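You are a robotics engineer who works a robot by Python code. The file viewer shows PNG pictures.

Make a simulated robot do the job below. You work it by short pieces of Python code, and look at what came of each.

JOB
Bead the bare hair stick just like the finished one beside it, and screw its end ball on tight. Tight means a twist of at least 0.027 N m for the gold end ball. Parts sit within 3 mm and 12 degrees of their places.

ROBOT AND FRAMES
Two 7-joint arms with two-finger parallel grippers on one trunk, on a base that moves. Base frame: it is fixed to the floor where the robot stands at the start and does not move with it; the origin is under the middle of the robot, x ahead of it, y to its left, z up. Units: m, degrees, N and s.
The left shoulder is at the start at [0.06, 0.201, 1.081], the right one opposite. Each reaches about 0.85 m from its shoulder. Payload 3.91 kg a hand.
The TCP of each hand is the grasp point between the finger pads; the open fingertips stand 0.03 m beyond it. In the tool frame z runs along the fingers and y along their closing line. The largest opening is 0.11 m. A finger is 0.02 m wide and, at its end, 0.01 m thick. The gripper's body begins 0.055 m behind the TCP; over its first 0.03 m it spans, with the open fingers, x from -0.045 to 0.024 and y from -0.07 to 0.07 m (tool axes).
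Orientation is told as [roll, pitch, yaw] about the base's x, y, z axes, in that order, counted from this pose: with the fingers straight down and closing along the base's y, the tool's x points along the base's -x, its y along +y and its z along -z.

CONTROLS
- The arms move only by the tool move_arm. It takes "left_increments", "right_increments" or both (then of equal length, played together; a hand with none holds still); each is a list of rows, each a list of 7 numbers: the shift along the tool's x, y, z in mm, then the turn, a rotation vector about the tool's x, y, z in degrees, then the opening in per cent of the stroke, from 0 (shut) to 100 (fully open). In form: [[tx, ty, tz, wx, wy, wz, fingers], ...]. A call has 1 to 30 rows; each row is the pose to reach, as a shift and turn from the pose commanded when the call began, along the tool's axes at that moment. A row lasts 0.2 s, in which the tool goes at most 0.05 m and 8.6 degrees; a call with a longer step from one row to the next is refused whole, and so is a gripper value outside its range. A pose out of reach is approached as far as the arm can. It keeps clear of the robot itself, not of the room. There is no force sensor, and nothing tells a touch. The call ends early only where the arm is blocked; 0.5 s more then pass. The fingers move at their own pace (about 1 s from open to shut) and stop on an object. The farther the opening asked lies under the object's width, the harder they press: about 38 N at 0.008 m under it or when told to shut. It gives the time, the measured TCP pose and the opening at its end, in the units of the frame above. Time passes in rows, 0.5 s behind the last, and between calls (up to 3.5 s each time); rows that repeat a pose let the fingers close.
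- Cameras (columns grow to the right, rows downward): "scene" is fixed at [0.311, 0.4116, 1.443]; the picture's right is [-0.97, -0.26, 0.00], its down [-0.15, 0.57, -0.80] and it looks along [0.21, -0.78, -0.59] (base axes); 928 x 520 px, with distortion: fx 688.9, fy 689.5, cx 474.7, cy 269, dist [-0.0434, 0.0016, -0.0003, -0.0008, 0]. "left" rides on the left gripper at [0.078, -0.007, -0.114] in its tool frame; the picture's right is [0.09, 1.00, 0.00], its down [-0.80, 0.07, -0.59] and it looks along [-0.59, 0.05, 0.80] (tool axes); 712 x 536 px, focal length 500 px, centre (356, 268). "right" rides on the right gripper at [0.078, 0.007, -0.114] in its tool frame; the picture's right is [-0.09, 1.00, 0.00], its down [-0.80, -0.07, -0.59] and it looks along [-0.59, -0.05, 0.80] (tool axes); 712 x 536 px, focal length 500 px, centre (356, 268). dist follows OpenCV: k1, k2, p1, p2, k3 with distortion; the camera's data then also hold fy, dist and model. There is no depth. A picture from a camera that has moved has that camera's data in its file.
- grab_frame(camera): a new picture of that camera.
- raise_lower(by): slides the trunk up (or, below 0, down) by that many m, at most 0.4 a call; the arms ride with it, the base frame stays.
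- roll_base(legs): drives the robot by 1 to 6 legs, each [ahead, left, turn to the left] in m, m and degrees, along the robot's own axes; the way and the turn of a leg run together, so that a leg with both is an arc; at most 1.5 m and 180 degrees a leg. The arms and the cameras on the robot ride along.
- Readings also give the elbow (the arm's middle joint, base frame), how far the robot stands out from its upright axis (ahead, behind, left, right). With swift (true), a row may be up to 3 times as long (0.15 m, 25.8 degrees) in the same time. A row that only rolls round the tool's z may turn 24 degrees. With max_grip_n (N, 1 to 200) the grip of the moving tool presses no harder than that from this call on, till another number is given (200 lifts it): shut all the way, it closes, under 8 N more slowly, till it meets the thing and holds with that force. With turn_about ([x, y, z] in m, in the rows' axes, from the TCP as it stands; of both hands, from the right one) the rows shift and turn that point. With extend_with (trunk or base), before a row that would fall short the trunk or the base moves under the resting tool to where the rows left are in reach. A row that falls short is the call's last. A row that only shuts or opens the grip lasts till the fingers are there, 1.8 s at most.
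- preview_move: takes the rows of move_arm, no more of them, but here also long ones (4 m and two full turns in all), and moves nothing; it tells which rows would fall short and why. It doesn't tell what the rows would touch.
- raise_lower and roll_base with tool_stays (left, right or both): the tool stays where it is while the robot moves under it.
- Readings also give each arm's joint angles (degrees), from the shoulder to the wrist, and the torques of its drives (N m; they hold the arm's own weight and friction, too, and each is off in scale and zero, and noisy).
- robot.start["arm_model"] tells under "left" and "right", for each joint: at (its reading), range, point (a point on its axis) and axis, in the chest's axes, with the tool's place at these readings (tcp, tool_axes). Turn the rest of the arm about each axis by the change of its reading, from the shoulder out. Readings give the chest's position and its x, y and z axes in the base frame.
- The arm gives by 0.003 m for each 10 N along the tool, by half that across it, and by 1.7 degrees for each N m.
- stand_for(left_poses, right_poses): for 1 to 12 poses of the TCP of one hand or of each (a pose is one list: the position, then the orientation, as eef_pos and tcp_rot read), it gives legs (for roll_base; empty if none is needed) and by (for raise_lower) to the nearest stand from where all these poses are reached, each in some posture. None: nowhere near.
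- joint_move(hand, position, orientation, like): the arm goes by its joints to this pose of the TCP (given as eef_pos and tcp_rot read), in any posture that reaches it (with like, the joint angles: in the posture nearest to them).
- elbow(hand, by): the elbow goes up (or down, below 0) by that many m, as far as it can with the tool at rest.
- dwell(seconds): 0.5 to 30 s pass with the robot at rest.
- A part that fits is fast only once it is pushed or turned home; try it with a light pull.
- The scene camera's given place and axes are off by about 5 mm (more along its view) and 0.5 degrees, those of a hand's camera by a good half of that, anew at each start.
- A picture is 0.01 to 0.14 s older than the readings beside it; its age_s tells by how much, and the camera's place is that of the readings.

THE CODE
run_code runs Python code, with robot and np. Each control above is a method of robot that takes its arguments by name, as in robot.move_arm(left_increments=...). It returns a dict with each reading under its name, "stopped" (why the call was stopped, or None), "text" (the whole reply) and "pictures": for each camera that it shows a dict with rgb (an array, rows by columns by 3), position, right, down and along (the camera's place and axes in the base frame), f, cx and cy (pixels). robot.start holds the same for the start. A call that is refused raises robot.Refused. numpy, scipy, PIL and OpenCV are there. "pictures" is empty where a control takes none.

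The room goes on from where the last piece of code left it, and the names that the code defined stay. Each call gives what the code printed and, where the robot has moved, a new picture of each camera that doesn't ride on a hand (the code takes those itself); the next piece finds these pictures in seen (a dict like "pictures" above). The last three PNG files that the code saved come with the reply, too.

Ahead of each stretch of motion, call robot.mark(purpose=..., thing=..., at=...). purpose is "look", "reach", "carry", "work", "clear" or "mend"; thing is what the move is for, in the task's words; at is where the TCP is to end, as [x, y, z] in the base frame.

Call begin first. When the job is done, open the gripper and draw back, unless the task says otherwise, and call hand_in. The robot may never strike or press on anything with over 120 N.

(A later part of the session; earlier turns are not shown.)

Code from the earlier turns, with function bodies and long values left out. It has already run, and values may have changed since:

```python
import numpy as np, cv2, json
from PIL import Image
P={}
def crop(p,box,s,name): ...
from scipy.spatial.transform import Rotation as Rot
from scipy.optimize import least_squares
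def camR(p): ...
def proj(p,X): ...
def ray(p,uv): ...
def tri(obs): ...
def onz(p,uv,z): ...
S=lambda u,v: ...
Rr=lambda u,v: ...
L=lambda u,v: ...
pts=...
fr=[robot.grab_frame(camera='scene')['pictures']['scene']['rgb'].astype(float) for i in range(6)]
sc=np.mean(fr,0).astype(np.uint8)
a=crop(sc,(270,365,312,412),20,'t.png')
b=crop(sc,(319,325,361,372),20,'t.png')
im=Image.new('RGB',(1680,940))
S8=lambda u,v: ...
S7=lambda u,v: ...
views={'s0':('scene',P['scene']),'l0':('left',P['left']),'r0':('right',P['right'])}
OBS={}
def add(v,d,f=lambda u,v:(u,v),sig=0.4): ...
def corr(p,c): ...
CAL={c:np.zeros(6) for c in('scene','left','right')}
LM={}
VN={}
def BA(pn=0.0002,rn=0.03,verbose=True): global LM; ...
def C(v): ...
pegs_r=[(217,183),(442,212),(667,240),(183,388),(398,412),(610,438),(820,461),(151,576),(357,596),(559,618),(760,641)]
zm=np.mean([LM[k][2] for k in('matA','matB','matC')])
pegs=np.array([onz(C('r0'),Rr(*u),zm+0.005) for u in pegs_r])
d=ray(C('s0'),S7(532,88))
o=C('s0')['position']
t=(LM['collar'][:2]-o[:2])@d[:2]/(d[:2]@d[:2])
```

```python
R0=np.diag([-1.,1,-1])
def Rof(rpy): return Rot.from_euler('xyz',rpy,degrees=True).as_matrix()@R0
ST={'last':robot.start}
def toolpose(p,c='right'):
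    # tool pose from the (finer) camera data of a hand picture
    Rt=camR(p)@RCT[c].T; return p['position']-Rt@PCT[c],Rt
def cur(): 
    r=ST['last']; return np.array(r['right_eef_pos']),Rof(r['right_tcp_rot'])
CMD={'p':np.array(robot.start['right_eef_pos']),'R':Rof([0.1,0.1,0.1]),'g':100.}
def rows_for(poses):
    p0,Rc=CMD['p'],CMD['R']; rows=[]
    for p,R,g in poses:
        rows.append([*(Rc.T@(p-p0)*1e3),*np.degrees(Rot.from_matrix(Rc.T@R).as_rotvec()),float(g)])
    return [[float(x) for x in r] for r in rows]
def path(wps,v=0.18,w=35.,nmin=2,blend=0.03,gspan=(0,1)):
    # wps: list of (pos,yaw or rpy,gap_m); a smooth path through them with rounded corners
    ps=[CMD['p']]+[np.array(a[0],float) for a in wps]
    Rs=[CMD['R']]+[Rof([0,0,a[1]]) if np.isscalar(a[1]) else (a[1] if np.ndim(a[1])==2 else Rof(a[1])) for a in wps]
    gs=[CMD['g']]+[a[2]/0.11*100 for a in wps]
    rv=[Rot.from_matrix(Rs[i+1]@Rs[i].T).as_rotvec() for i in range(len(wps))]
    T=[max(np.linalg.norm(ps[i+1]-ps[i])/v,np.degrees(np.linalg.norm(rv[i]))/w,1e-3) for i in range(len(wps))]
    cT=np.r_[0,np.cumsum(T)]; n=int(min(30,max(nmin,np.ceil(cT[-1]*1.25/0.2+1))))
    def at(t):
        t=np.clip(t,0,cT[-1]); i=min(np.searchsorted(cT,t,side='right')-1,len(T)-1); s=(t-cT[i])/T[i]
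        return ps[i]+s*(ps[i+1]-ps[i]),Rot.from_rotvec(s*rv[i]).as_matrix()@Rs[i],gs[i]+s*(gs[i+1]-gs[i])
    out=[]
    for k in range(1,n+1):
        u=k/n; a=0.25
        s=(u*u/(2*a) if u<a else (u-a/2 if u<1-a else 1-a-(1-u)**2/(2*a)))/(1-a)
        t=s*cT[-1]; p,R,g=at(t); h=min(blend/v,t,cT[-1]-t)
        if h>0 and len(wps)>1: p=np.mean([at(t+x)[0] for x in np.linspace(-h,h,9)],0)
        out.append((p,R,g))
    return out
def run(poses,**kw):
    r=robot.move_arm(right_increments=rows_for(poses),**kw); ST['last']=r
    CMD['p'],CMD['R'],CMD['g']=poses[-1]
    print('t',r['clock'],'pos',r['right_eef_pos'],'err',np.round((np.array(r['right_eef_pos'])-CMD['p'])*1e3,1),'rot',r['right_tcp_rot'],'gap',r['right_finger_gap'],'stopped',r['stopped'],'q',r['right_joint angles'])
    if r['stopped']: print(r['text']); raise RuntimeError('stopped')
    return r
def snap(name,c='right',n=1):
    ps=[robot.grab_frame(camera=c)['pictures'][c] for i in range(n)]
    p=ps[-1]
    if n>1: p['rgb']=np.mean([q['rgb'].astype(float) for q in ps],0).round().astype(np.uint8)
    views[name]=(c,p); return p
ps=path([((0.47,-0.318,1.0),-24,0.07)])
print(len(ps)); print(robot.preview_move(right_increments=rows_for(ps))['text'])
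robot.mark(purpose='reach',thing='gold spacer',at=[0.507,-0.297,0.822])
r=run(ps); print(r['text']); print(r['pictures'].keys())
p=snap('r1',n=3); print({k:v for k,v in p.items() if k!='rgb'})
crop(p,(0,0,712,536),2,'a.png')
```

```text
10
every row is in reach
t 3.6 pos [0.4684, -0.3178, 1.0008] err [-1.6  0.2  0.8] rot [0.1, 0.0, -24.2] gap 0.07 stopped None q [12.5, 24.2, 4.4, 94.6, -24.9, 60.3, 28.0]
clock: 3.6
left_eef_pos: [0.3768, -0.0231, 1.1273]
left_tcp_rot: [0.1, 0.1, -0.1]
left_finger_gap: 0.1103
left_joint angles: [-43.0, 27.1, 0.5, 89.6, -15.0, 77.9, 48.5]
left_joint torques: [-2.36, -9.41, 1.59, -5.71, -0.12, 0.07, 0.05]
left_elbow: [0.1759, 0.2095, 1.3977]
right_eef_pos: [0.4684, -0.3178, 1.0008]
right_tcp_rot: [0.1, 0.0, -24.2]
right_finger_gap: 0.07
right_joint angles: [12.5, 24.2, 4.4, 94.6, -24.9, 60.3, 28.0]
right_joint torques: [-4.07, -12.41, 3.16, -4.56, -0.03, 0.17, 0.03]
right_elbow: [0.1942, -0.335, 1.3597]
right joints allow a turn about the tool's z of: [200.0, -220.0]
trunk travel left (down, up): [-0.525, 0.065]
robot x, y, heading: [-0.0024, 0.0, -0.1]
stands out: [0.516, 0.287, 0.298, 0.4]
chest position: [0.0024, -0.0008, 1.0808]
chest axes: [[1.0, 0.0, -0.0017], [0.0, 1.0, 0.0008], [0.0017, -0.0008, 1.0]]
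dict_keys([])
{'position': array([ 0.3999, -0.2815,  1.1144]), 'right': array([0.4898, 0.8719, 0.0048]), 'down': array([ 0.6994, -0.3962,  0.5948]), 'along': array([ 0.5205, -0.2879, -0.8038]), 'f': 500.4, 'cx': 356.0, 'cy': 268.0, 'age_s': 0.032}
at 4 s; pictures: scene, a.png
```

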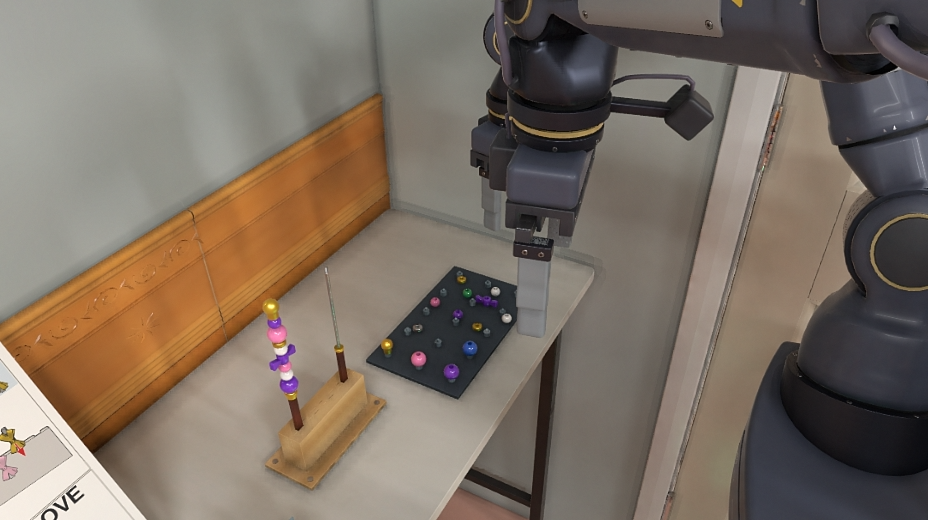

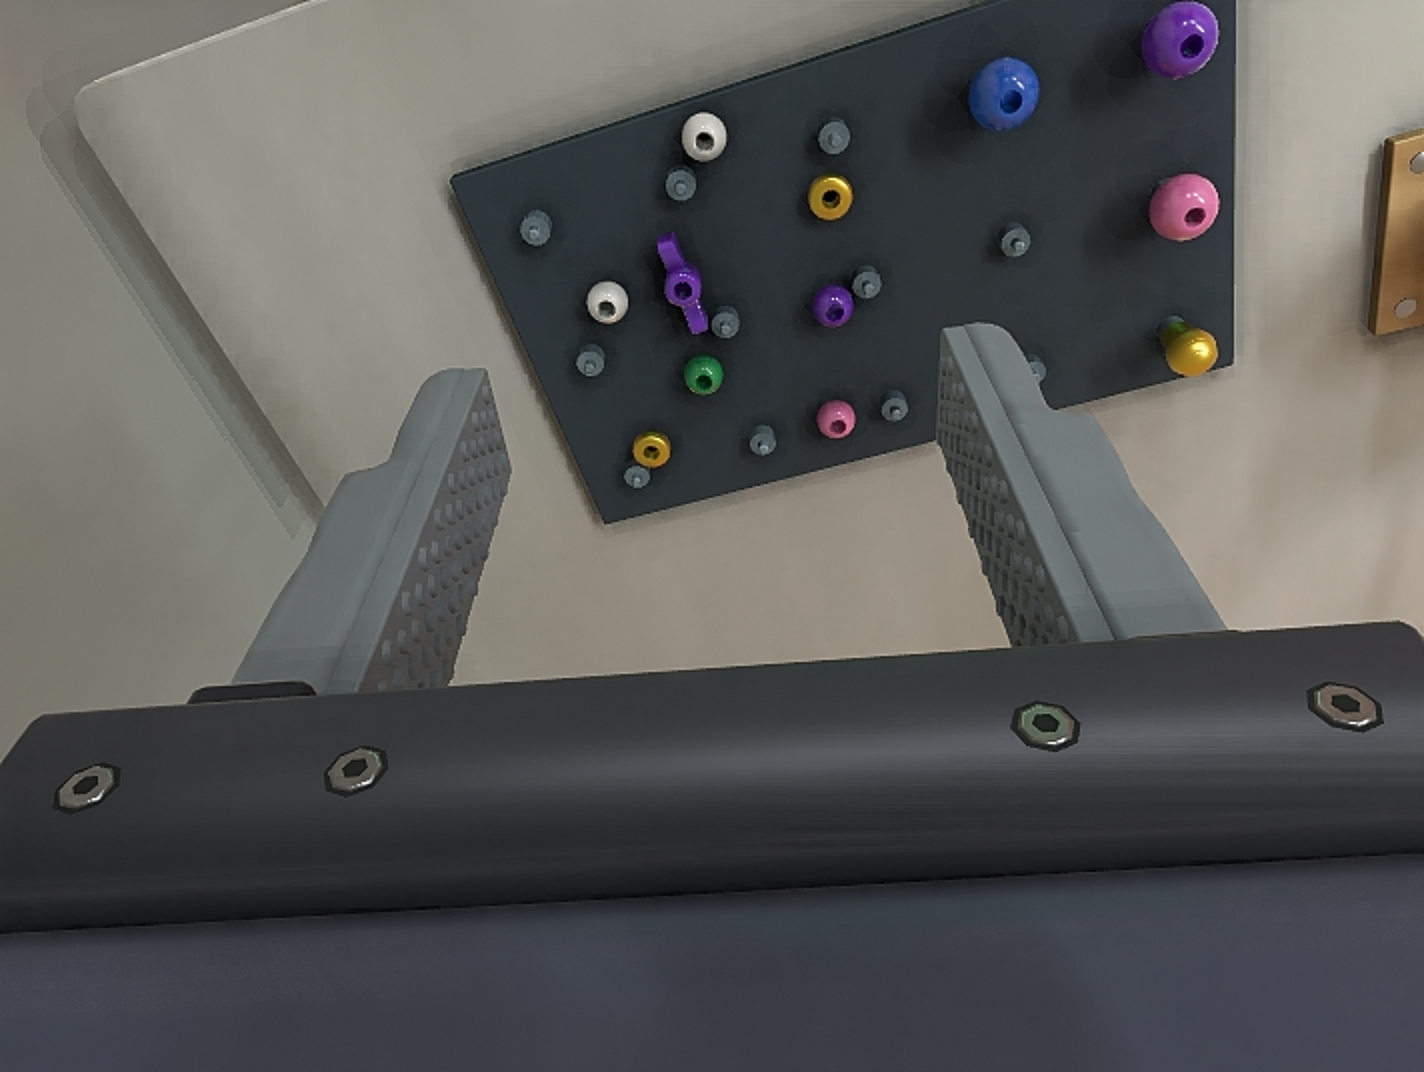

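```python
from scipy.ndimage import map_coordinates, gaussian_filter
def rays(p,uv):
    K=np.array([[p['f'],0,p['cx']],[0,p.get('fy',p['f']),p['cy']],[0,0,1]])
    n=cv2.undistortPoints(np.array(uv,float).reshape(-1,1,2),K,np.array(p.get('dist',np.zeros(5)),float))[:,0]
    d=np.c_[n,np.ones(len(n))]@camR(p).T; return d/np.linalg.norm(d,axis=1)[:,None]
def samp(img,uv): return np.stack([map_coordinates(img[...,c],[uv[...,1],uv[...,0]],order=1,mode='nearest') for c in range(3)],-1)
def fitsphere(p,uv,ang,win=(3,2,1.5),arcs=None,ret=False):
    img=gaussian_filter(p['rgb'].astype(float),(0.6,0.6,0)); d=ray(p,uv)
    th=np.radians(np.arange(0,360,4.))
    if arcs: th=np.array([t for t in th if any((np.degrees(t)-a)%360<=(b-a)%360 for a,b in arcs)])
    for w in win:
        e1=p['right']-d*(d@p['right']); e1/=np.linalg.norm(e1); e2=np.cross(d,e1)
        o=np.arange(-w,w+.01,.1)/p['f']; A=(ang+o)[None,:,None]
        D=d*np.cos(A)+np.sin(A)*(np.cos(th)[:,None,None]*e1+np.sin(th)[:,None,None]*e2)
        UV=proj(p,(p['position']+D).reshape(-1,3)).reshape(len(th),-1,2)
        I=samp(img,UV); G=np.linalg.norm(I[:,8:]-I[:,:-8],axis=2); j=G.argmax(1); g=G.max(1)
        ok=(j>0)&(j<G.shape[1]-1)&(g>5); E=D[np.arange(len(th)),j+4][ok]
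        f=lambda x:(np.arccos(E@((d+x[0]*e1+x[1]*e2)/np.linalg.norm(d+x[0]*e1+x[1]*e2)))-x[2])*p['f']
        s=least_squares(f,[0,0,ang],loss='cauchy',f_scale=.3,x_scale=1e-3)
        d=d+s.x[0]*e1+s.x[1]*e2; d/=np.linalg.norm(d); ang=s.x[2]
    out=proj(p,p['position']+d),ang,np.median(np.abs(s.fun)),ok.mean()
    return out+(proj(p,p['position']+E),) if ret else out
RAD=dict(white1=.007,white2=.007,purpS=.007,pinkS=.007,green=.007,blue=.01,pinkB=.01,purpB=.01,ball=.008)
LM['pinkB']=np.array([0.5609,-0.2022,0.8072]); LM['purpB']=np.array([0.5125,-0.1916,0.8072])
def autofit(v,names,init=None,sig=0.3):
    q=C(v)
    for k in names:
        uv=proj(q,LM[k]) if not(init and k in init) else init[k]; dist=np.linalg.norm(LM[k]-q['position'])
        u2,a,m,fr=fitsphere(q,uv,np.arcsin(RAD[k]/dist))
        print(v,k,np.round(u2,2),'shift',np.round(u2-proj(q,LM[k]),1),'dia',round(2e3*np.sin(a)*dist,2),'res',round(m,2),round(fr,2))
        OBS[(v,k)]=(u2,sig)
H=lambda u,v:(u/2-.5,v/2-.5)
ini={k:H(*u) for k,u in dict(white1=(704,136),white2=(607,302),purpS=(833,305),pinkS=(836,419),green=(703,375),blue=(1004,94),pinkB=(1184,206),purpB=(1181,39),ball=(1191,351)).items()}
autofit('r1',list(ini),ini)
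for v in('r0','l0','s0'):
    ks=[k for k in RAD if (v,k) in OBS]; autofit(v,ks,{k:OBS[(v,k)][0] for k in ks})
add('r1',dict(gold1=(830,198),gold2=(651,450),matA=(605,523),matB=(1233,365)),H,0.5)
BA()
```

```text
r1 white1 [351.53  68.08] shift [0.3 0.9] dia 13.59 res 0.11 1.0
r1 white2 [303.36 150.67] shift [1.  0.1] dia 13.55 res 0.11 1.0
r1 purpS [416.09 152.66] shift [0.  0.2] dia 13.32 res 0.28 0.9
r1 pinkS [417.59 209.2 ] shift [-0.  -0.4] dia 13.48 res 0.11 1.0
r1 green [351.23 187.12] shift [ 0.4 -0.3] dia 13.5 res 0.11 0.98
r1 blue [501.16  46.92] shift [-0.9  1. ] dia 19.27 res 0.2 0.96
r1 pinkB [591.39 103.32] shift [-1.7 -0. ] dia 19.5 res 0.11 0.98
r1 purpB [589.38  19.78] shift [-1.6  0.9] dia 19.55 res 0.12 0.99
r1 ball [595.31 175.81] shift [-1.7  0.3] dia 15.6 res 0.15 0.86
r0 white1 [436.07 148.85] shift [-0.1  0.2] dia 13.73 res 0.1 1.0
r0 white2 [386.14 178.98] shift [0.  0.1] dia 13.78 res 0.15 1.0
r0 purpS [445.32 205.18] shift [0.  0.2] dia 13.6 res 0.21 0.74
r0 pinkS [429.87 235.92] shift [0.2 0.2] dia 13.41 res 0.11 1.0
r0 green [400.67 209.15] shift [-0.  -0.1] dia 13.47 res 0.19 0.74
r0 blue [514.18 172.33] shift [0.1 0.1] dia 19.67 res 0.19 0.98
r0 ball [529.11 254.51] shift [0.  0.7] dia 15.09 res 0.25 0.93
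l0 white1 [ 10.67 102.39] shift [0.  0.2] dia 13.72 res 0.1 1.0
l0 purpS [ 44.27 174.82] shift [-0.2  0.5] dia 12.97 res 0.17 0.93
l0 pinkS [ 37.52 209.02] shift [-0.  0.] dia 13.66 res 0.1 1.0
l0 blue [109.07 147.16] shift [0.1 0.5] dia 19.23 res 0.14 0.98
s0 white1 [506.33 317.83] shift [0.2 0. ] dia 13.33 res 0.1 1.0
s0 white2 [495.02 290.84] shift [ 0.  -0.2] dia 13.28 res 0.1 1.0
s0 purpS [457.68 313.51] shift [ 0.1 -0.3] dia 12.79 res 0.25 0.88
s0 pinkS [434.75 301.33] shift [-0.  -0.1] dia 13.13 res 0.2 1.0
s0 green [466.95 292.24] shift [ 0.1 -0.1] dia 12.96 res 0.18 0.97
s0 blue [469.64 347.1 ] shift [ 0.1 -0.6] dia 18.41 res 0.27 0.94
s0 pinkB [418.11 358.38] shift [-0.   0.1] dia 19.35 res 0.15 1.0
s0 purpB [451.   370.75] shift [-0.  -0.1] dia 19.15 res 0.1 1.0
s0 ball [386.45 344.03] shift [-0.2 -0.2] dia 15.09 res 0.3 0.99
scene [-2.2273  3.1975  0.9282] [-0.1905 -0.4199 -0.2506] sd [3.19 3.06 3.96] [0.18 0.18 0.22]
left [-0.1721 -1.1925 -1.0324] [-0.1165  0.0773  0.0688] sd [1.63 1.66 2.13] [0.19 0.17 0.16]
right [ 0.1189  0.8526 -1.3125] [ 0.2698 -0.2041  0.1065] sd [1.54 1.61 1.94] [0.13 0.13 0.17]
white1 [ 0.4713 -0.3238  0.7935] [1.32 1.36 2.43]
white2 [ 0.5018 -0.3792  0.794 ] [1.33 1.36 2.48]
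gold1 [ 0.5081 -0.2982  0.7909] [1.35 1.36 2.53]
gold2 [ 0.5606 -0.3979  0.7908] [1.45 1.39 2.64]
blue [ 0.5022 -0.2404  0.8032] [1.34 1.35 2.46]
purpS [ 0.5408 -0.313   0.7947] [1.35 1.34 2.52]
pinkS [ 0.5814 -0.331   0.7942] [1.41 1.35 2.58]
green [ 0.5417 -0.3645  0.7941] [1.36 1.35 2.54]
silver [ 0.589  -0.2731  0.7906] [1.49 1.42 2.69]
ball [ 0.6108 -0.2134  0.8063] [1.48 1.38 2.63]
pinkB [ 0.562  -0.2025  0.8024] [1.42 1.37 2.55]
purpB [ 0.5132 -0.1917  0.803 ] [1.39 1.38 2.49]
matA [ 0.5828 -0.4338  0.7866] [1.51 1.4  2.68]
matB [ 0.6362 -0.1972  0.7862] [1.61 1.42 2.73]
matC [ 0.497  -0.1655  0.7857] [1.44 1.43 2.68]
collar [ 0.6244 -0.112   0.887 ] [1.84 1.5  2.65]
scr1 [ 0.5937 -0.1299  0.7854] [1.69 1.59 2.91]
scr2 [ 0.6232 -0.0011  0.7853] [1.89 1.82 3.02]
s0 rms 0.11 {} 
l0 rms 0.15 {} (array([-0.  , -0.01, -0.  ]), array([-0.002,  0.001,  0.001]))
r0 rms 0.11 {} (array([-0.01, -0.01,  0.01]), array([ 0.004, -0.004, -0.   ]))
r1 rms 0.14 {} (array([ 0.01,  0.02, -0.02]), array([-0.   ,  0.001,  0.002]))
at 4 s; pictures: none, as the robot has not moved
```

```python
r=run(path([((0.509,-0.298,0.862),-30,0.026)]))
p=snap('r2',n=3); print({k:v for k,v in p.items() if k!='rgb'})
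crop(p,(0,0,712,536),2,'a.png')
```

```text
t 5.7 pos [0.5094, -0.2966, 0.8632] err [0.4 1.4 1.2] rot [0.0, -0.1, -30.1] gap 0.0313 stopped None q [11.2, 44.3, -0.8, 90.7, -28.0, 44.0, 38.4]
{'position': array([ 0.4451, -0.2535,  0.9762]), 'right': array([ 0.574 ,  0.8188, -0.0004]), 'down': array([ 0.6578, -0.4607,  0.5959]), 'along': array([ 0.4878, -0.3422, -0.8031]), 'f': 500.4, 'cx': 356.0, 'cy': 268.0, 'age_s': 0.033}
at 6 s; pictures: scene, a.png
```

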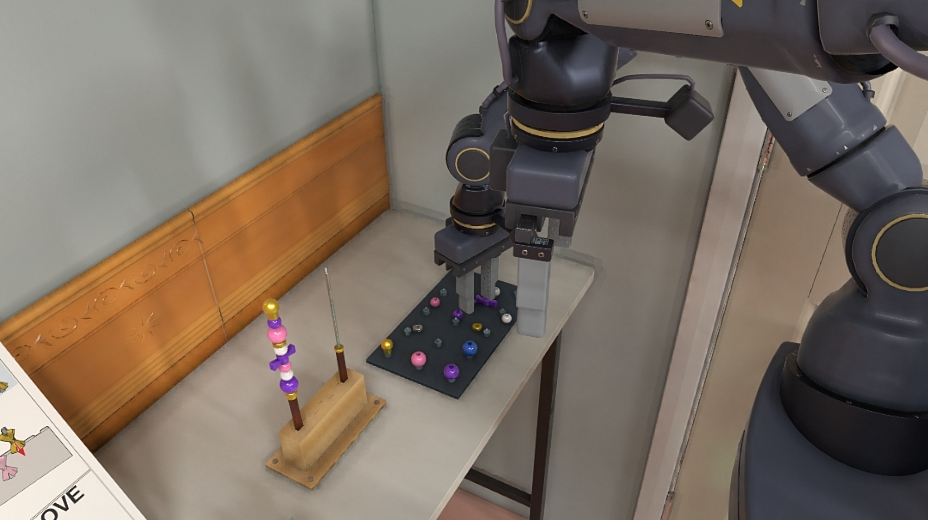

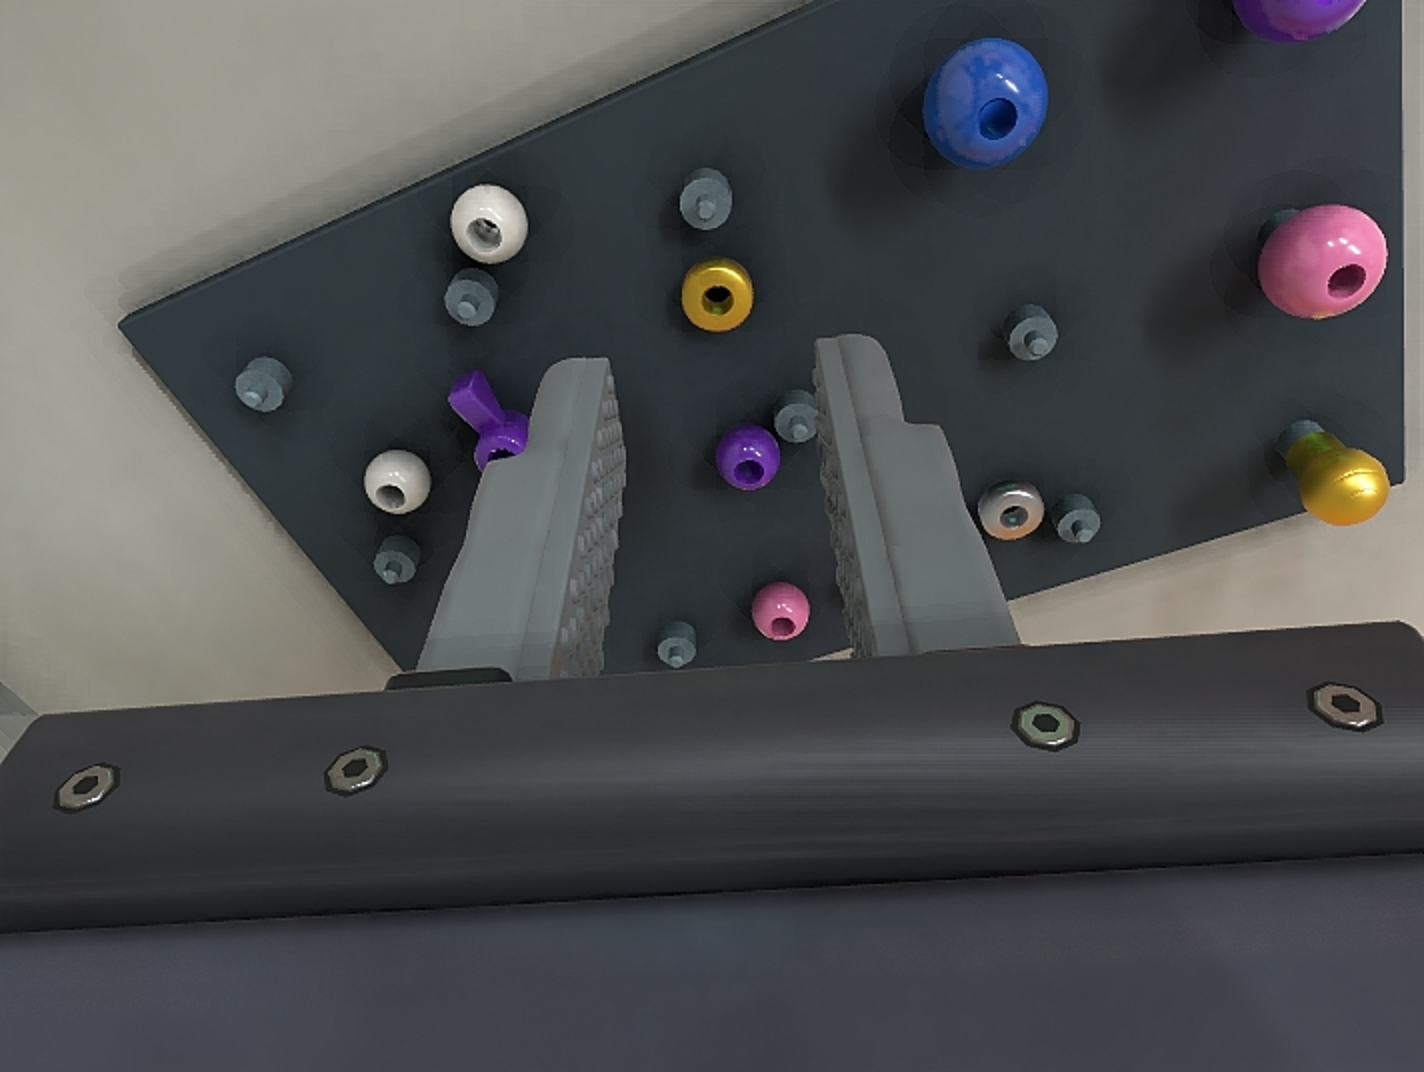

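```python
r=robot.grab_frame(camera='right'); print(r['text']); print(r.keys())
p=snap('r2',n=3); print({k:v for k,v in p.items() if k!='rgb'})
autofit('r2',['white1','white2','purpS','pinkS','blue','pinkB','ball'])
add('r2',dict(gold1=(717,294),silver=(1011,510),matB=(1404,484)),H,0.6)
BA()
crop(p,(255,150,465,260),7,'a.png')
crop(views['r1'][1],(195,150,525,260),5,'b.png')
crop(views['r0'][1],(120,140,600,260),4,'c.png')
```

```text
taken
dict_keys(['stopped', 'text', 'taken', 'pictures'])
{'position': array([ 0.4451, -0.2535,  0.9762]), 'right': array([ 0.574 ,  0.8188, -0.0004]), 'down': array([ 0.6578, -0.4607,  0.5959]), 'along': array([ 0.4878, -0.3422, -0.8031]), 'f': 500.4, 'cx': 356.0, 'cy': 268.0, 'age_s': 0.033}
r2 white1 [244.27 111.78] shift [1.9 3.4] dia 13.86 res 0.12 1.0
r2 white2 [198.44 240.4 ] shift [1.8 2.4] dia 13.81 res 0.12 1.0
r2 purpS [373.59 228.21] shift [1.5 1.5] dia 13.72 res 0.2 0.92
r2 pinkS [389.81 305.09] shift [1.4 1.4] dia 13.82 res 0.11 1.0
r2 blue [491.69  52.08] shift [1.7 3.3] dia 19.7 res 0.18 0.92
r2 pinkB [660.07 130.88] shift [0.4 2.8] dia 19.76 res 0.11 0.99
r2 ball [671.17 243.  ] shift [0.4 1.6] dia 15.7 res 0.19 0.98
scene [-2.8724  3.2056 -1.2927] [-0.1937 -0.3995 -0.1886] sd [3.12 2.98 3.38] [0.17 0.17 0.2 ]
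left [ 0.1153 -0.976  -1.5643] [-0.1606  0.0915  0.1224] sd [1.58 1.62 2.14] [0.18 0.16 0.16]
right [-0.3583 -0.1068 -1.6863] [ 0.1434 -0.1795  0.2026] sd [1.4  1.5  1.93] [0.1  0.1  0.16]
white1 [ 0.4717 -0.324   0.7931] [1.28 1.33 2.1 ]
white2 [ 0.5021 -0.3793  0.7937] [1.26 1.3  2.12]
gold1 [ 0.5084 -0.2981  0.7904] [1.3  1.32 2.19]
gold2 [ 0.561  -0.3982  0.7904] [1.4  1.32 2.33]
blue [ 0.5026 -0.2403  0.8028] [1.31 1.31 2.16]
purpS [ 0.5412 -0.3131  0.7941] [1.3  1.3  2.17]
pinkS [ 0.582  -0.3312  0.7937] [1.33 1.3  2.2 ]
green [ 0.5421 -0.3647  0.7937] [1.32 1.29 2.22]
silver [ 0.5896 -0.2732  0.7901] [1.41 1.33 2.3 ]
ball [ 0.6116 -0.2133  0.8058] [1.41 1.32 2.25]
pinkB [ 0.5627 -0.2024  0.8019] [1.37 1.31 2.22]
purpB [ 0.5137 -0.1915  0.8025] [1.36 1.32 2.2 ]
matA [ 0.5832 -0.4342  0.7863] [1.45 1.31 2.37]
matB [ 0.6373 -0.1972  0.7862] [1.51 1.34 2.35]
matC [ 0.4976 -0.1653  0.7852] [1.4  1.37 2.32]
collar [ 0.6254 -0.1118  0.8867] [1.75 1.43 2.36]
scr1 [ 0.5946 -0.1297  0.7849] [1.64 1.51 2.56]
scr2 [ 0.6242 -0.0006  0.7848] [1.82 1.62 2.67]
s0 rms 0.13 {} 
l0 rms 0.22 {} (array([ 0.  , -0.01, -0.01]), array([-0.002,  0.001,  0.002]))
r0 rms 0.12 {} (array([-0.04, -0.07,  0.01]), array([ 0.019, -0.011, -0.008]))
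r1 rms 0.15 {} (array([0.14, 0.25, 0.09]), array([-0.031,  0.016,  0.007]))
r2 rms 0.23 {} (array([-0.09, -0.15, -0.1 ]), array([ 0.012, -0.007,  0.004]))
at 6 s; pictures: a.png, b.png, c.png
```

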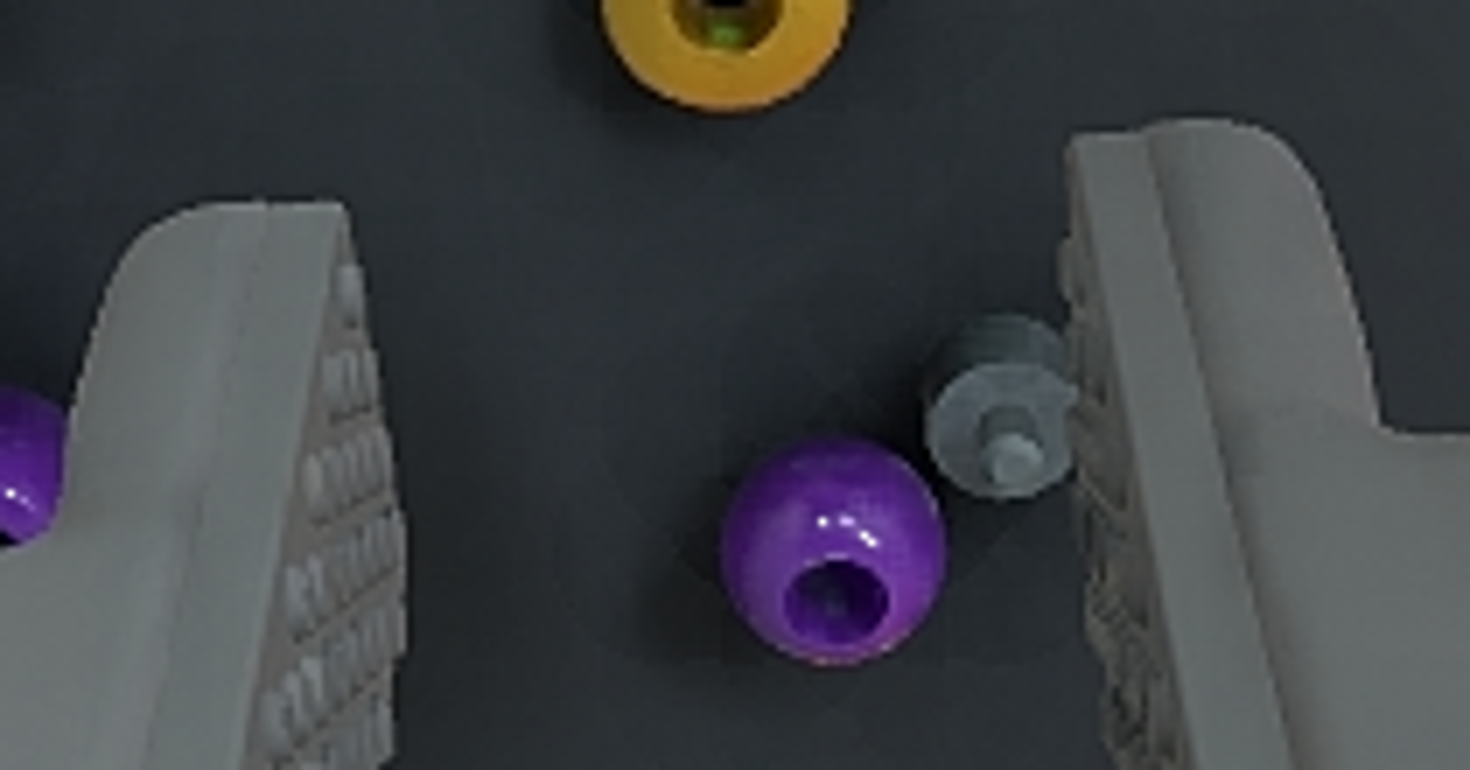

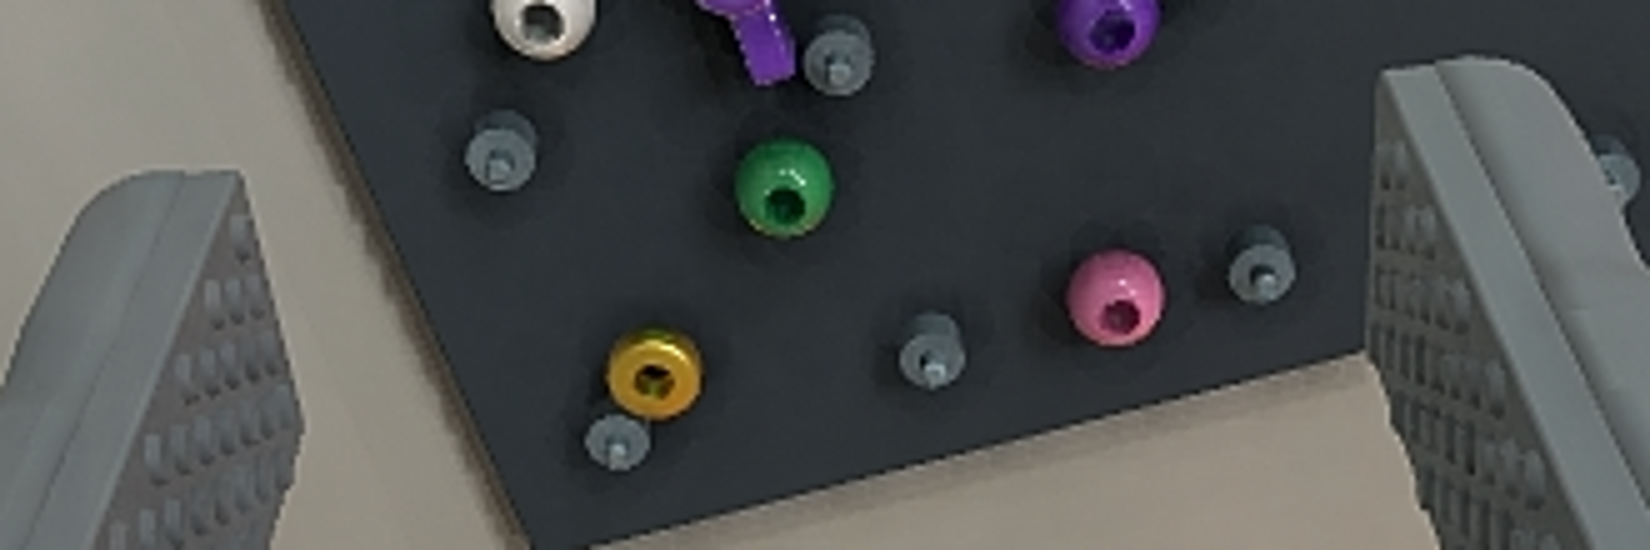

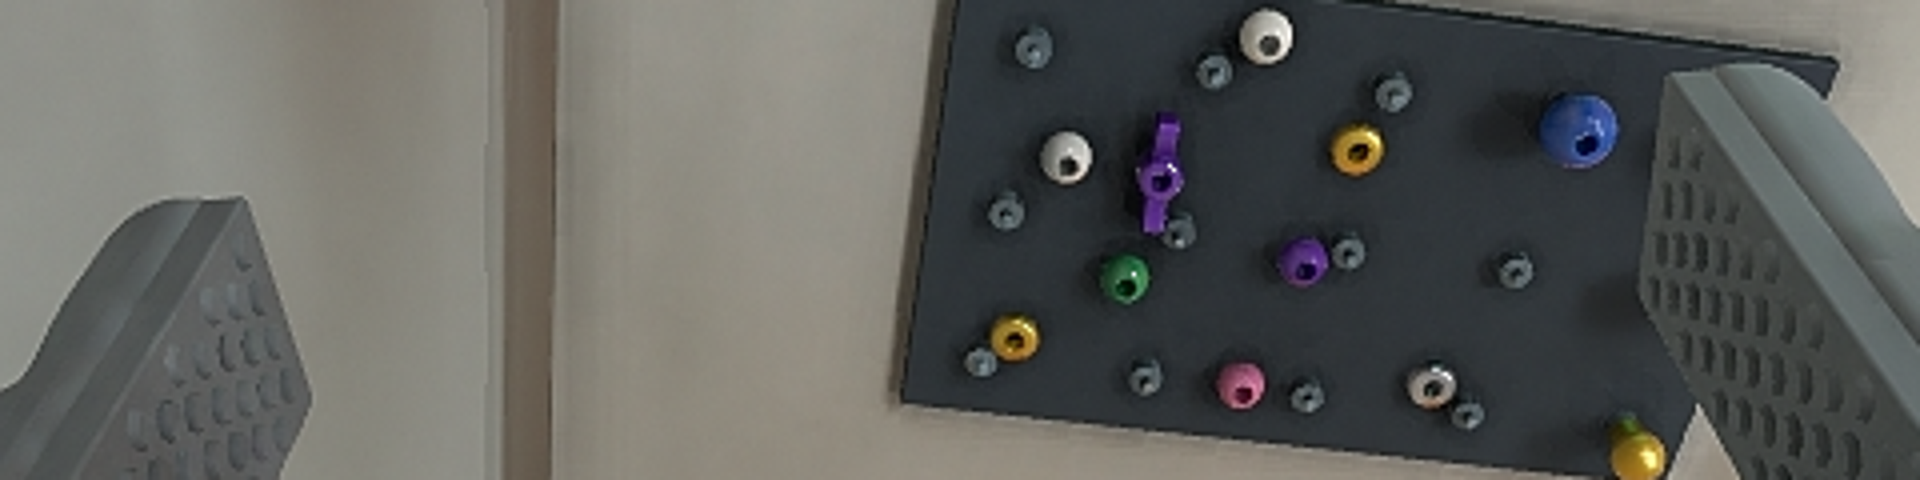

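```python
# camera-in-tool transform from the readings
def camtool(p,pos,rpy):
    R=Rof(rpy); return R.T@(p['position']-np.array(pos)),R.T@camR(p)
cts=[camtool(views['r0'][1],[0.328,-0.3964,1.1879],[.1,.1,.1]),camtool(views['r1'][1],[0.4684,-0.3178,1.0008],[.1,0,-24.2]),camtool(views['r2'][1],[0.5094,-0.2966,0.8632],[0,-.1,-30.1])]
for a,b in cts: print(a,b.T.ravel())
PCT={'right':np.mean([a for a,b in cts],0)}; RCT={'right':Rot.from_matrix([b for a,b in cts]).mean().as_matrix()}
def TC():
    R=RCT['right']; return corr(dict(position=PCT['right'],right=R[:,0],down=R[:,1],along=R[:,2],f=500.4,cx=356.,cy=268.),CAL['right'])
fo={'Ln':[(0.1102,(244/4+119.5,197/4+139.5)),(0.07,(238/5+194.5,171/5+149.5)),(0.0313,(343/7+254.5,203/7+149.5))],
    'Rn':[(0.1102,(1668/4+119.5,73/4+139.5)),(0.07,(1382/5+194.5,72/5+149.5)),(0.0313,(1073/7+254.5,135/7+149.5))],
    'Lf':[(0.1102,(311/4+119.5,398/4+139.5)),(0.07,(303/5+194.5,428/5+149.5))],
    'Rf':[(0.1102,(1641/4+119.5,298/4+139.5)),(0.07,(1366/5+194.5,350/5+149.5))]}
def f(x):
    r=[]
    for k,l in fo.items():
        s=-1 if k[0]=='L' else 1
        for g,uv in l: r+=list((proj(TC(),[x[0] if k[1]=='n' else x[4],x[1]+s*(g/2+x[3]),x[2]])-uv)*(1 if k[1]=='n' else .3))
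    return r
s=least_squares(f,[.01,0,.03,0,-.01]); print(s.x*1e3,np.round(s.fun,1))
crop(p,(325,70,395,180),12,'a.png'); crop(p,(620,195,712,275),12,'b.png')
```

```text
[ 0.0776  0.0065 -0.1137] [-0.089   0.996  -0.0003 -0.8002 -0.0717 -0.5955 -0.5931 -0.0527  0.8034]
[ 0.0774  0.0052 -0.1136] [-0.0893  0.996  -0.0031 -0.8004 -0.0736 -0.595  -0.5928 -0.0507  0.8038]
[ 0.077   0.005  -0.1131] [-0.0859  0.9963  0.0005 -0.8012 -0.0687 -0.5945 -0.5922 -0.0515  0.8041]
[ 9.821  -1.2498 28.5286  0.7692 -9.7652] [-0.1 -0.1  0.4 -0.3 -0.4 -0.3  0.3  0.4 -0.3 -0.1 -0.   0.4  0.1  0.3  0.1  0.1 -0.  -0.1  0.1 -0.3]
at 6 s; pictures: a.png, b.png
```

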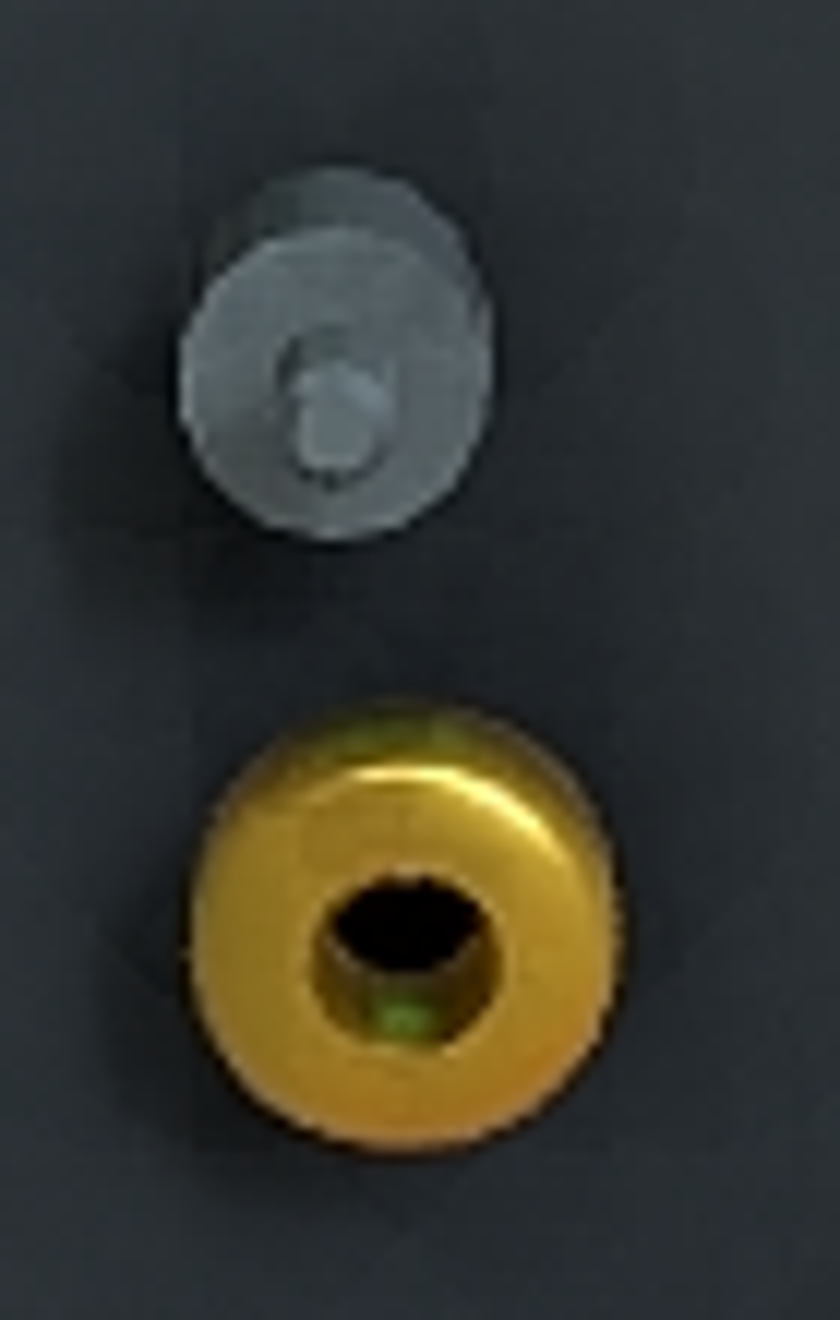

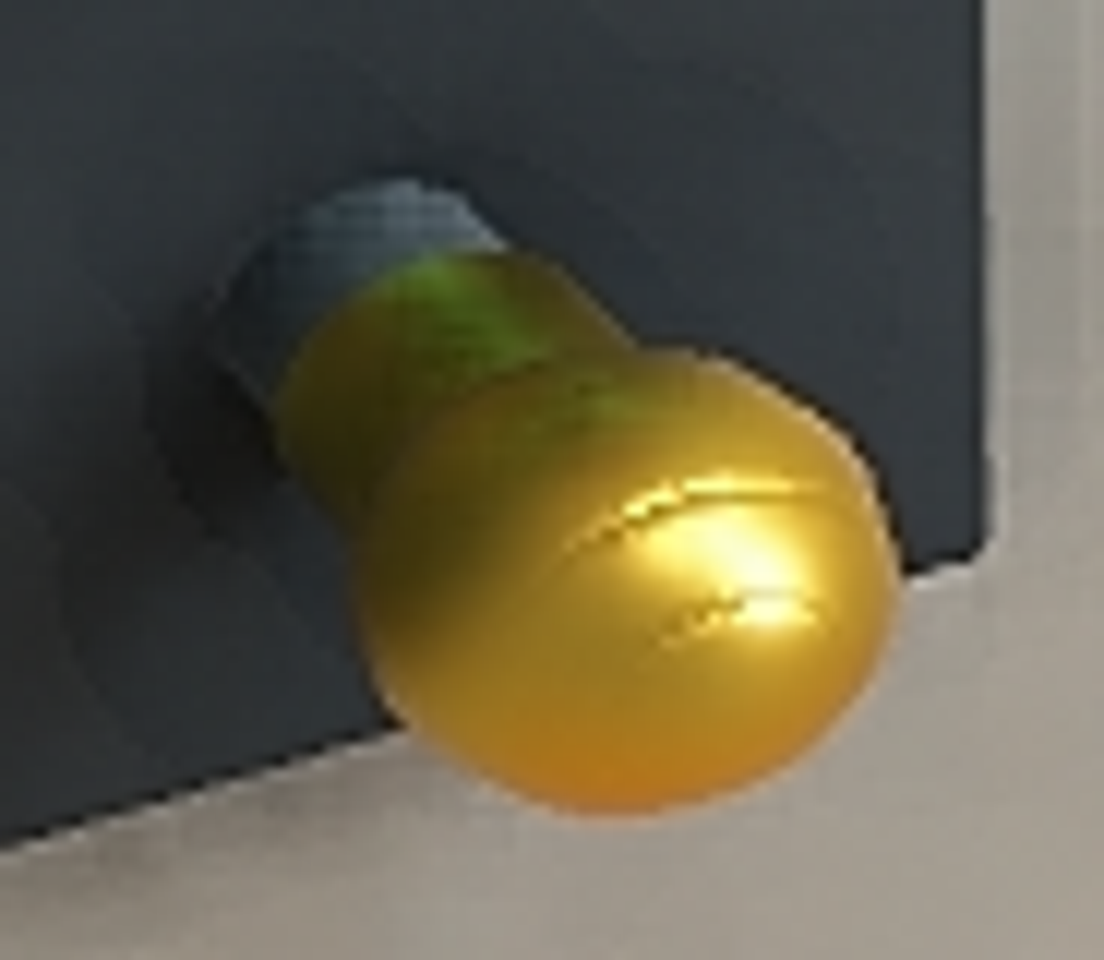

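```python
pl=snap('l2','left',n=2)
print({k:v for k,v in pl.items() if k!='rgb'}); print({k:v for k,v in P['left'].items() if k!='rgb'})
g=lambda p:cv2.cvtColor(p['rgb'],cv2.COLOR_RGB2GRAY).astype(np.float32)
print(cv2.phaseCorrelate(g(P['left'])[200:310,210:380],g(pl)[200:310,210:380]))
def fitcircle(p,X,rad,win=(3,2,1.2),arcs=None,n=np.array([0,0,1.]),fixr=False):
    # a level circle at the height of X: centre x,y and radius from the edges
    img=gaussian_filter(p['rgb'].astype(float),(0.6,0.6,0)); X=np.array(X,float)
    e1=p['right']-n*(n@p['right']); e1/=np.linalg.norm(e1); e2=np.cross(n,e1)
    if e2@p['down']<0: e2=-e2
    th=np.radians(np.arange(0,360,5.))
    if arcs: th=np.array([t for t in th if any((np.degrees(t)-a)%360<=(b-a)%360 for a,b in arcs)])
    px=np.linalg.norm(X-p['position'])/p['f']
    for w in win:
        o=np.arange(-w,w+.01,.1)*px
        Q=X+(rad+o)[None,:,None]*(np.cos(th)[:,None,None]*e1+np.sin(th)[:,None,None]*e2)
        UV=proj(p,Q.reshape(-1,3)).reshape(len(th),-1,2)
        I=samp(img,UV); G=np.linalg.norm(I[:,8:]-I[:,:-8],axis=2); j=G.argmax(1); gg=G.max(1)
        ok=(j>0)&(j<G.shape[1]-1)&(gg>4); E=Q[np.arange(len(th)),j+4][ok]
        f=lambda x:(np.linalg.norm(E-(X+x[0]*e1+x[1]*e2),axis=1)-(rad if fixr else x[2]))/px
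        s=least_squares(f,[0,0,rad],loss='cauchy',f_scale=.3,x_scale=1e-3); X=X+s.x[0]*e1+s.x[1]*e2
        if not fixr: rad=s.x[2]
    return X,rad,np.median(np.abs(s.fun)),ok.mean()
q=C('r2')
Z=lambda u,v:(325+u/12-.5,70+v/12-.5)
X,rad,m,fr=fitcircle(q,onz(q,Z(406,962),0.793),0.003); print('hole',X,rad*2e3,m,fr)
print('top hole far edge',onz(q,Z(406,1052),0.793))
for z in(0.786,0.787,0.788): print(z,onz(q,Z(406,972),z))
print(fitcircle(q,LM['gold1'],0.007,arcs=[(330,30),(150,210)]))
Xp,rp,m,fr=fitcircle(q,onz(q,Z(335,385),0.793),0.005); print('peg',Xp,rp*2e3,m,fr)
print('peg near edge top',onz(q,Z(335,228),0.793),[onz(q,Z(335,168),z) for z in(.785,.786,.787)])
for k in('white1','white2','pinkS','purpS'):
    h=LM[k]+[0,0,0.0062]; X,rad,m,fr=fitcircle(q,h,0.003); print(k,(X-h)*1e3,rad*2e3,m,fr)
```

```text
{'position': array([ 0.2982, -0.0304,  1.2429]), 'right': array([-0.0892,  0.996 ,  0.0023]), 'down': array([0.8018, 0.0705, 0.5935]), 'along': array([ 0.5908,  0.0547, -0.8049]), 'f': 500.4, 'cx': 356.0, 'cy': 268.0, 'age_s': 0.018}
{'position': array([ 0.2982, -0.0303,  1.2424]), 'right': array([-0.0891,  0.996 ,  0.0015]), 'down': array([0.8012, 0.0709, 0.5942]), 'along': array([ 0.5918,  0.0541, -0.8043]), 'f': 500.4, 'cx': 356.0, 'cy': 268.0, 'age_s': 0.033}
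((-0.11581881975206443, 0.02238702004074611), 0.9582956271701389)
hole [ 0.5086 -0.2981  0.793 ] 6.090408731388882 0.1868539469378748 0.9861111111111112
top hole far edge [ 0.5111 -0.2998  0.793 ]
0.786 [ 0.5112 -0.2999  0.786 ]
0.787 [ 0.5109 -0.2997  0.787 ]
0.788 [ 0.5105 -0.2995  0.788 ]
(array([ 0.509 , -0.2985,  0.7904]), np.float64(0.0070328330095037975), np.float64(0.156994439132287), np.float64(0.92))
peg [ 0.4919 -0.2891  0.793 ] 9.528287312451713 0.1109240334838164 0.9444444444444444
peg near edge top [ 0.4881 -0.2863  0.793 ] [array([ 0.4885, -0.2866,  0.785 ]), array([ 0.4883, -0.2865,  0.786 ]), array([ 0.488 , -0.2863,  0.787 ])]
white1 [ 0.3386 -0.1396  0.    ] 6.699261877014145 0.22144282972005613 0.8472222222222222
white2 [-0.0828  0.1704  0.    ] 5.958893815297174 0.1952901931024083 0.9583333333333334
pinkS [ 0.0778 -0.2752  0.    ] 7.174761155554687 0.20695622151814072 0.6527777777777778
purpS [-0.2385  0.1524  0.    ] 6.074964805301432 0.15184412189413998 0.9444444444444444
at 6 s; pictures: none, as the robot has not moved
```

```python
FT=np.array([0.0,-0.00125,0.0285])
def toolof(q):
    t=TC(); R=camR(q)@camR(t).T; return q['position']-R@t['position'],R
def ftip(q):
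    p,R=toolof(q); return p+R@FT
def setg(poses,gap,k=0):
    return [(p,R,(gap/0.11*100 if i>=k else CMD['g'])) for i,(p,R,g) in enumerate(poses)]
q=C('r2'); F=ftip(q); tgt=np.array([0.5087,-0.2982,0.7885]); d=tgt-F; print(F,d)
r=run(setg(path([(CMD['p']+d,-30,0.024)],v=0.07),0.024))
p=snap('r3',n=2)
autofit('r3',['white1','purpS','blue','pinkS'])
crop(p,(0,0,712,536),2,'a.png')
```

```text
[ 0.5084 -0.2983  0.8343] [ 0.0003  0.0001 -0.0458]
t 7.6 pos [0.5093, -0.296, 0.8166] err [0.  1.9 0.4] rot [-0.1, 0.0, -30.1] gap 0.0244 stopped None q [13.0, 50.2, -1.0, 89.8, -30.6, 39.0, 40.3]
r3 white1 [216.75 165.4 ] shift [ 3.2 -0.9] dia 13.99 res 0.1 1.0
r3 purpS [377.2  296.58] shift [ 3.2 -1.1] dia 13.93 res 0.18 0.94
r3 blue [530.31  97.04] shift [ 5.7 -1.5] dia 19.8 res 0.11 0.91
r3 pinkS [384.48 348.09] shift [ -8.8 -31.1] dia 39.96 res 0.18 0.18
at 8 s; pictures: scene, a.png
```

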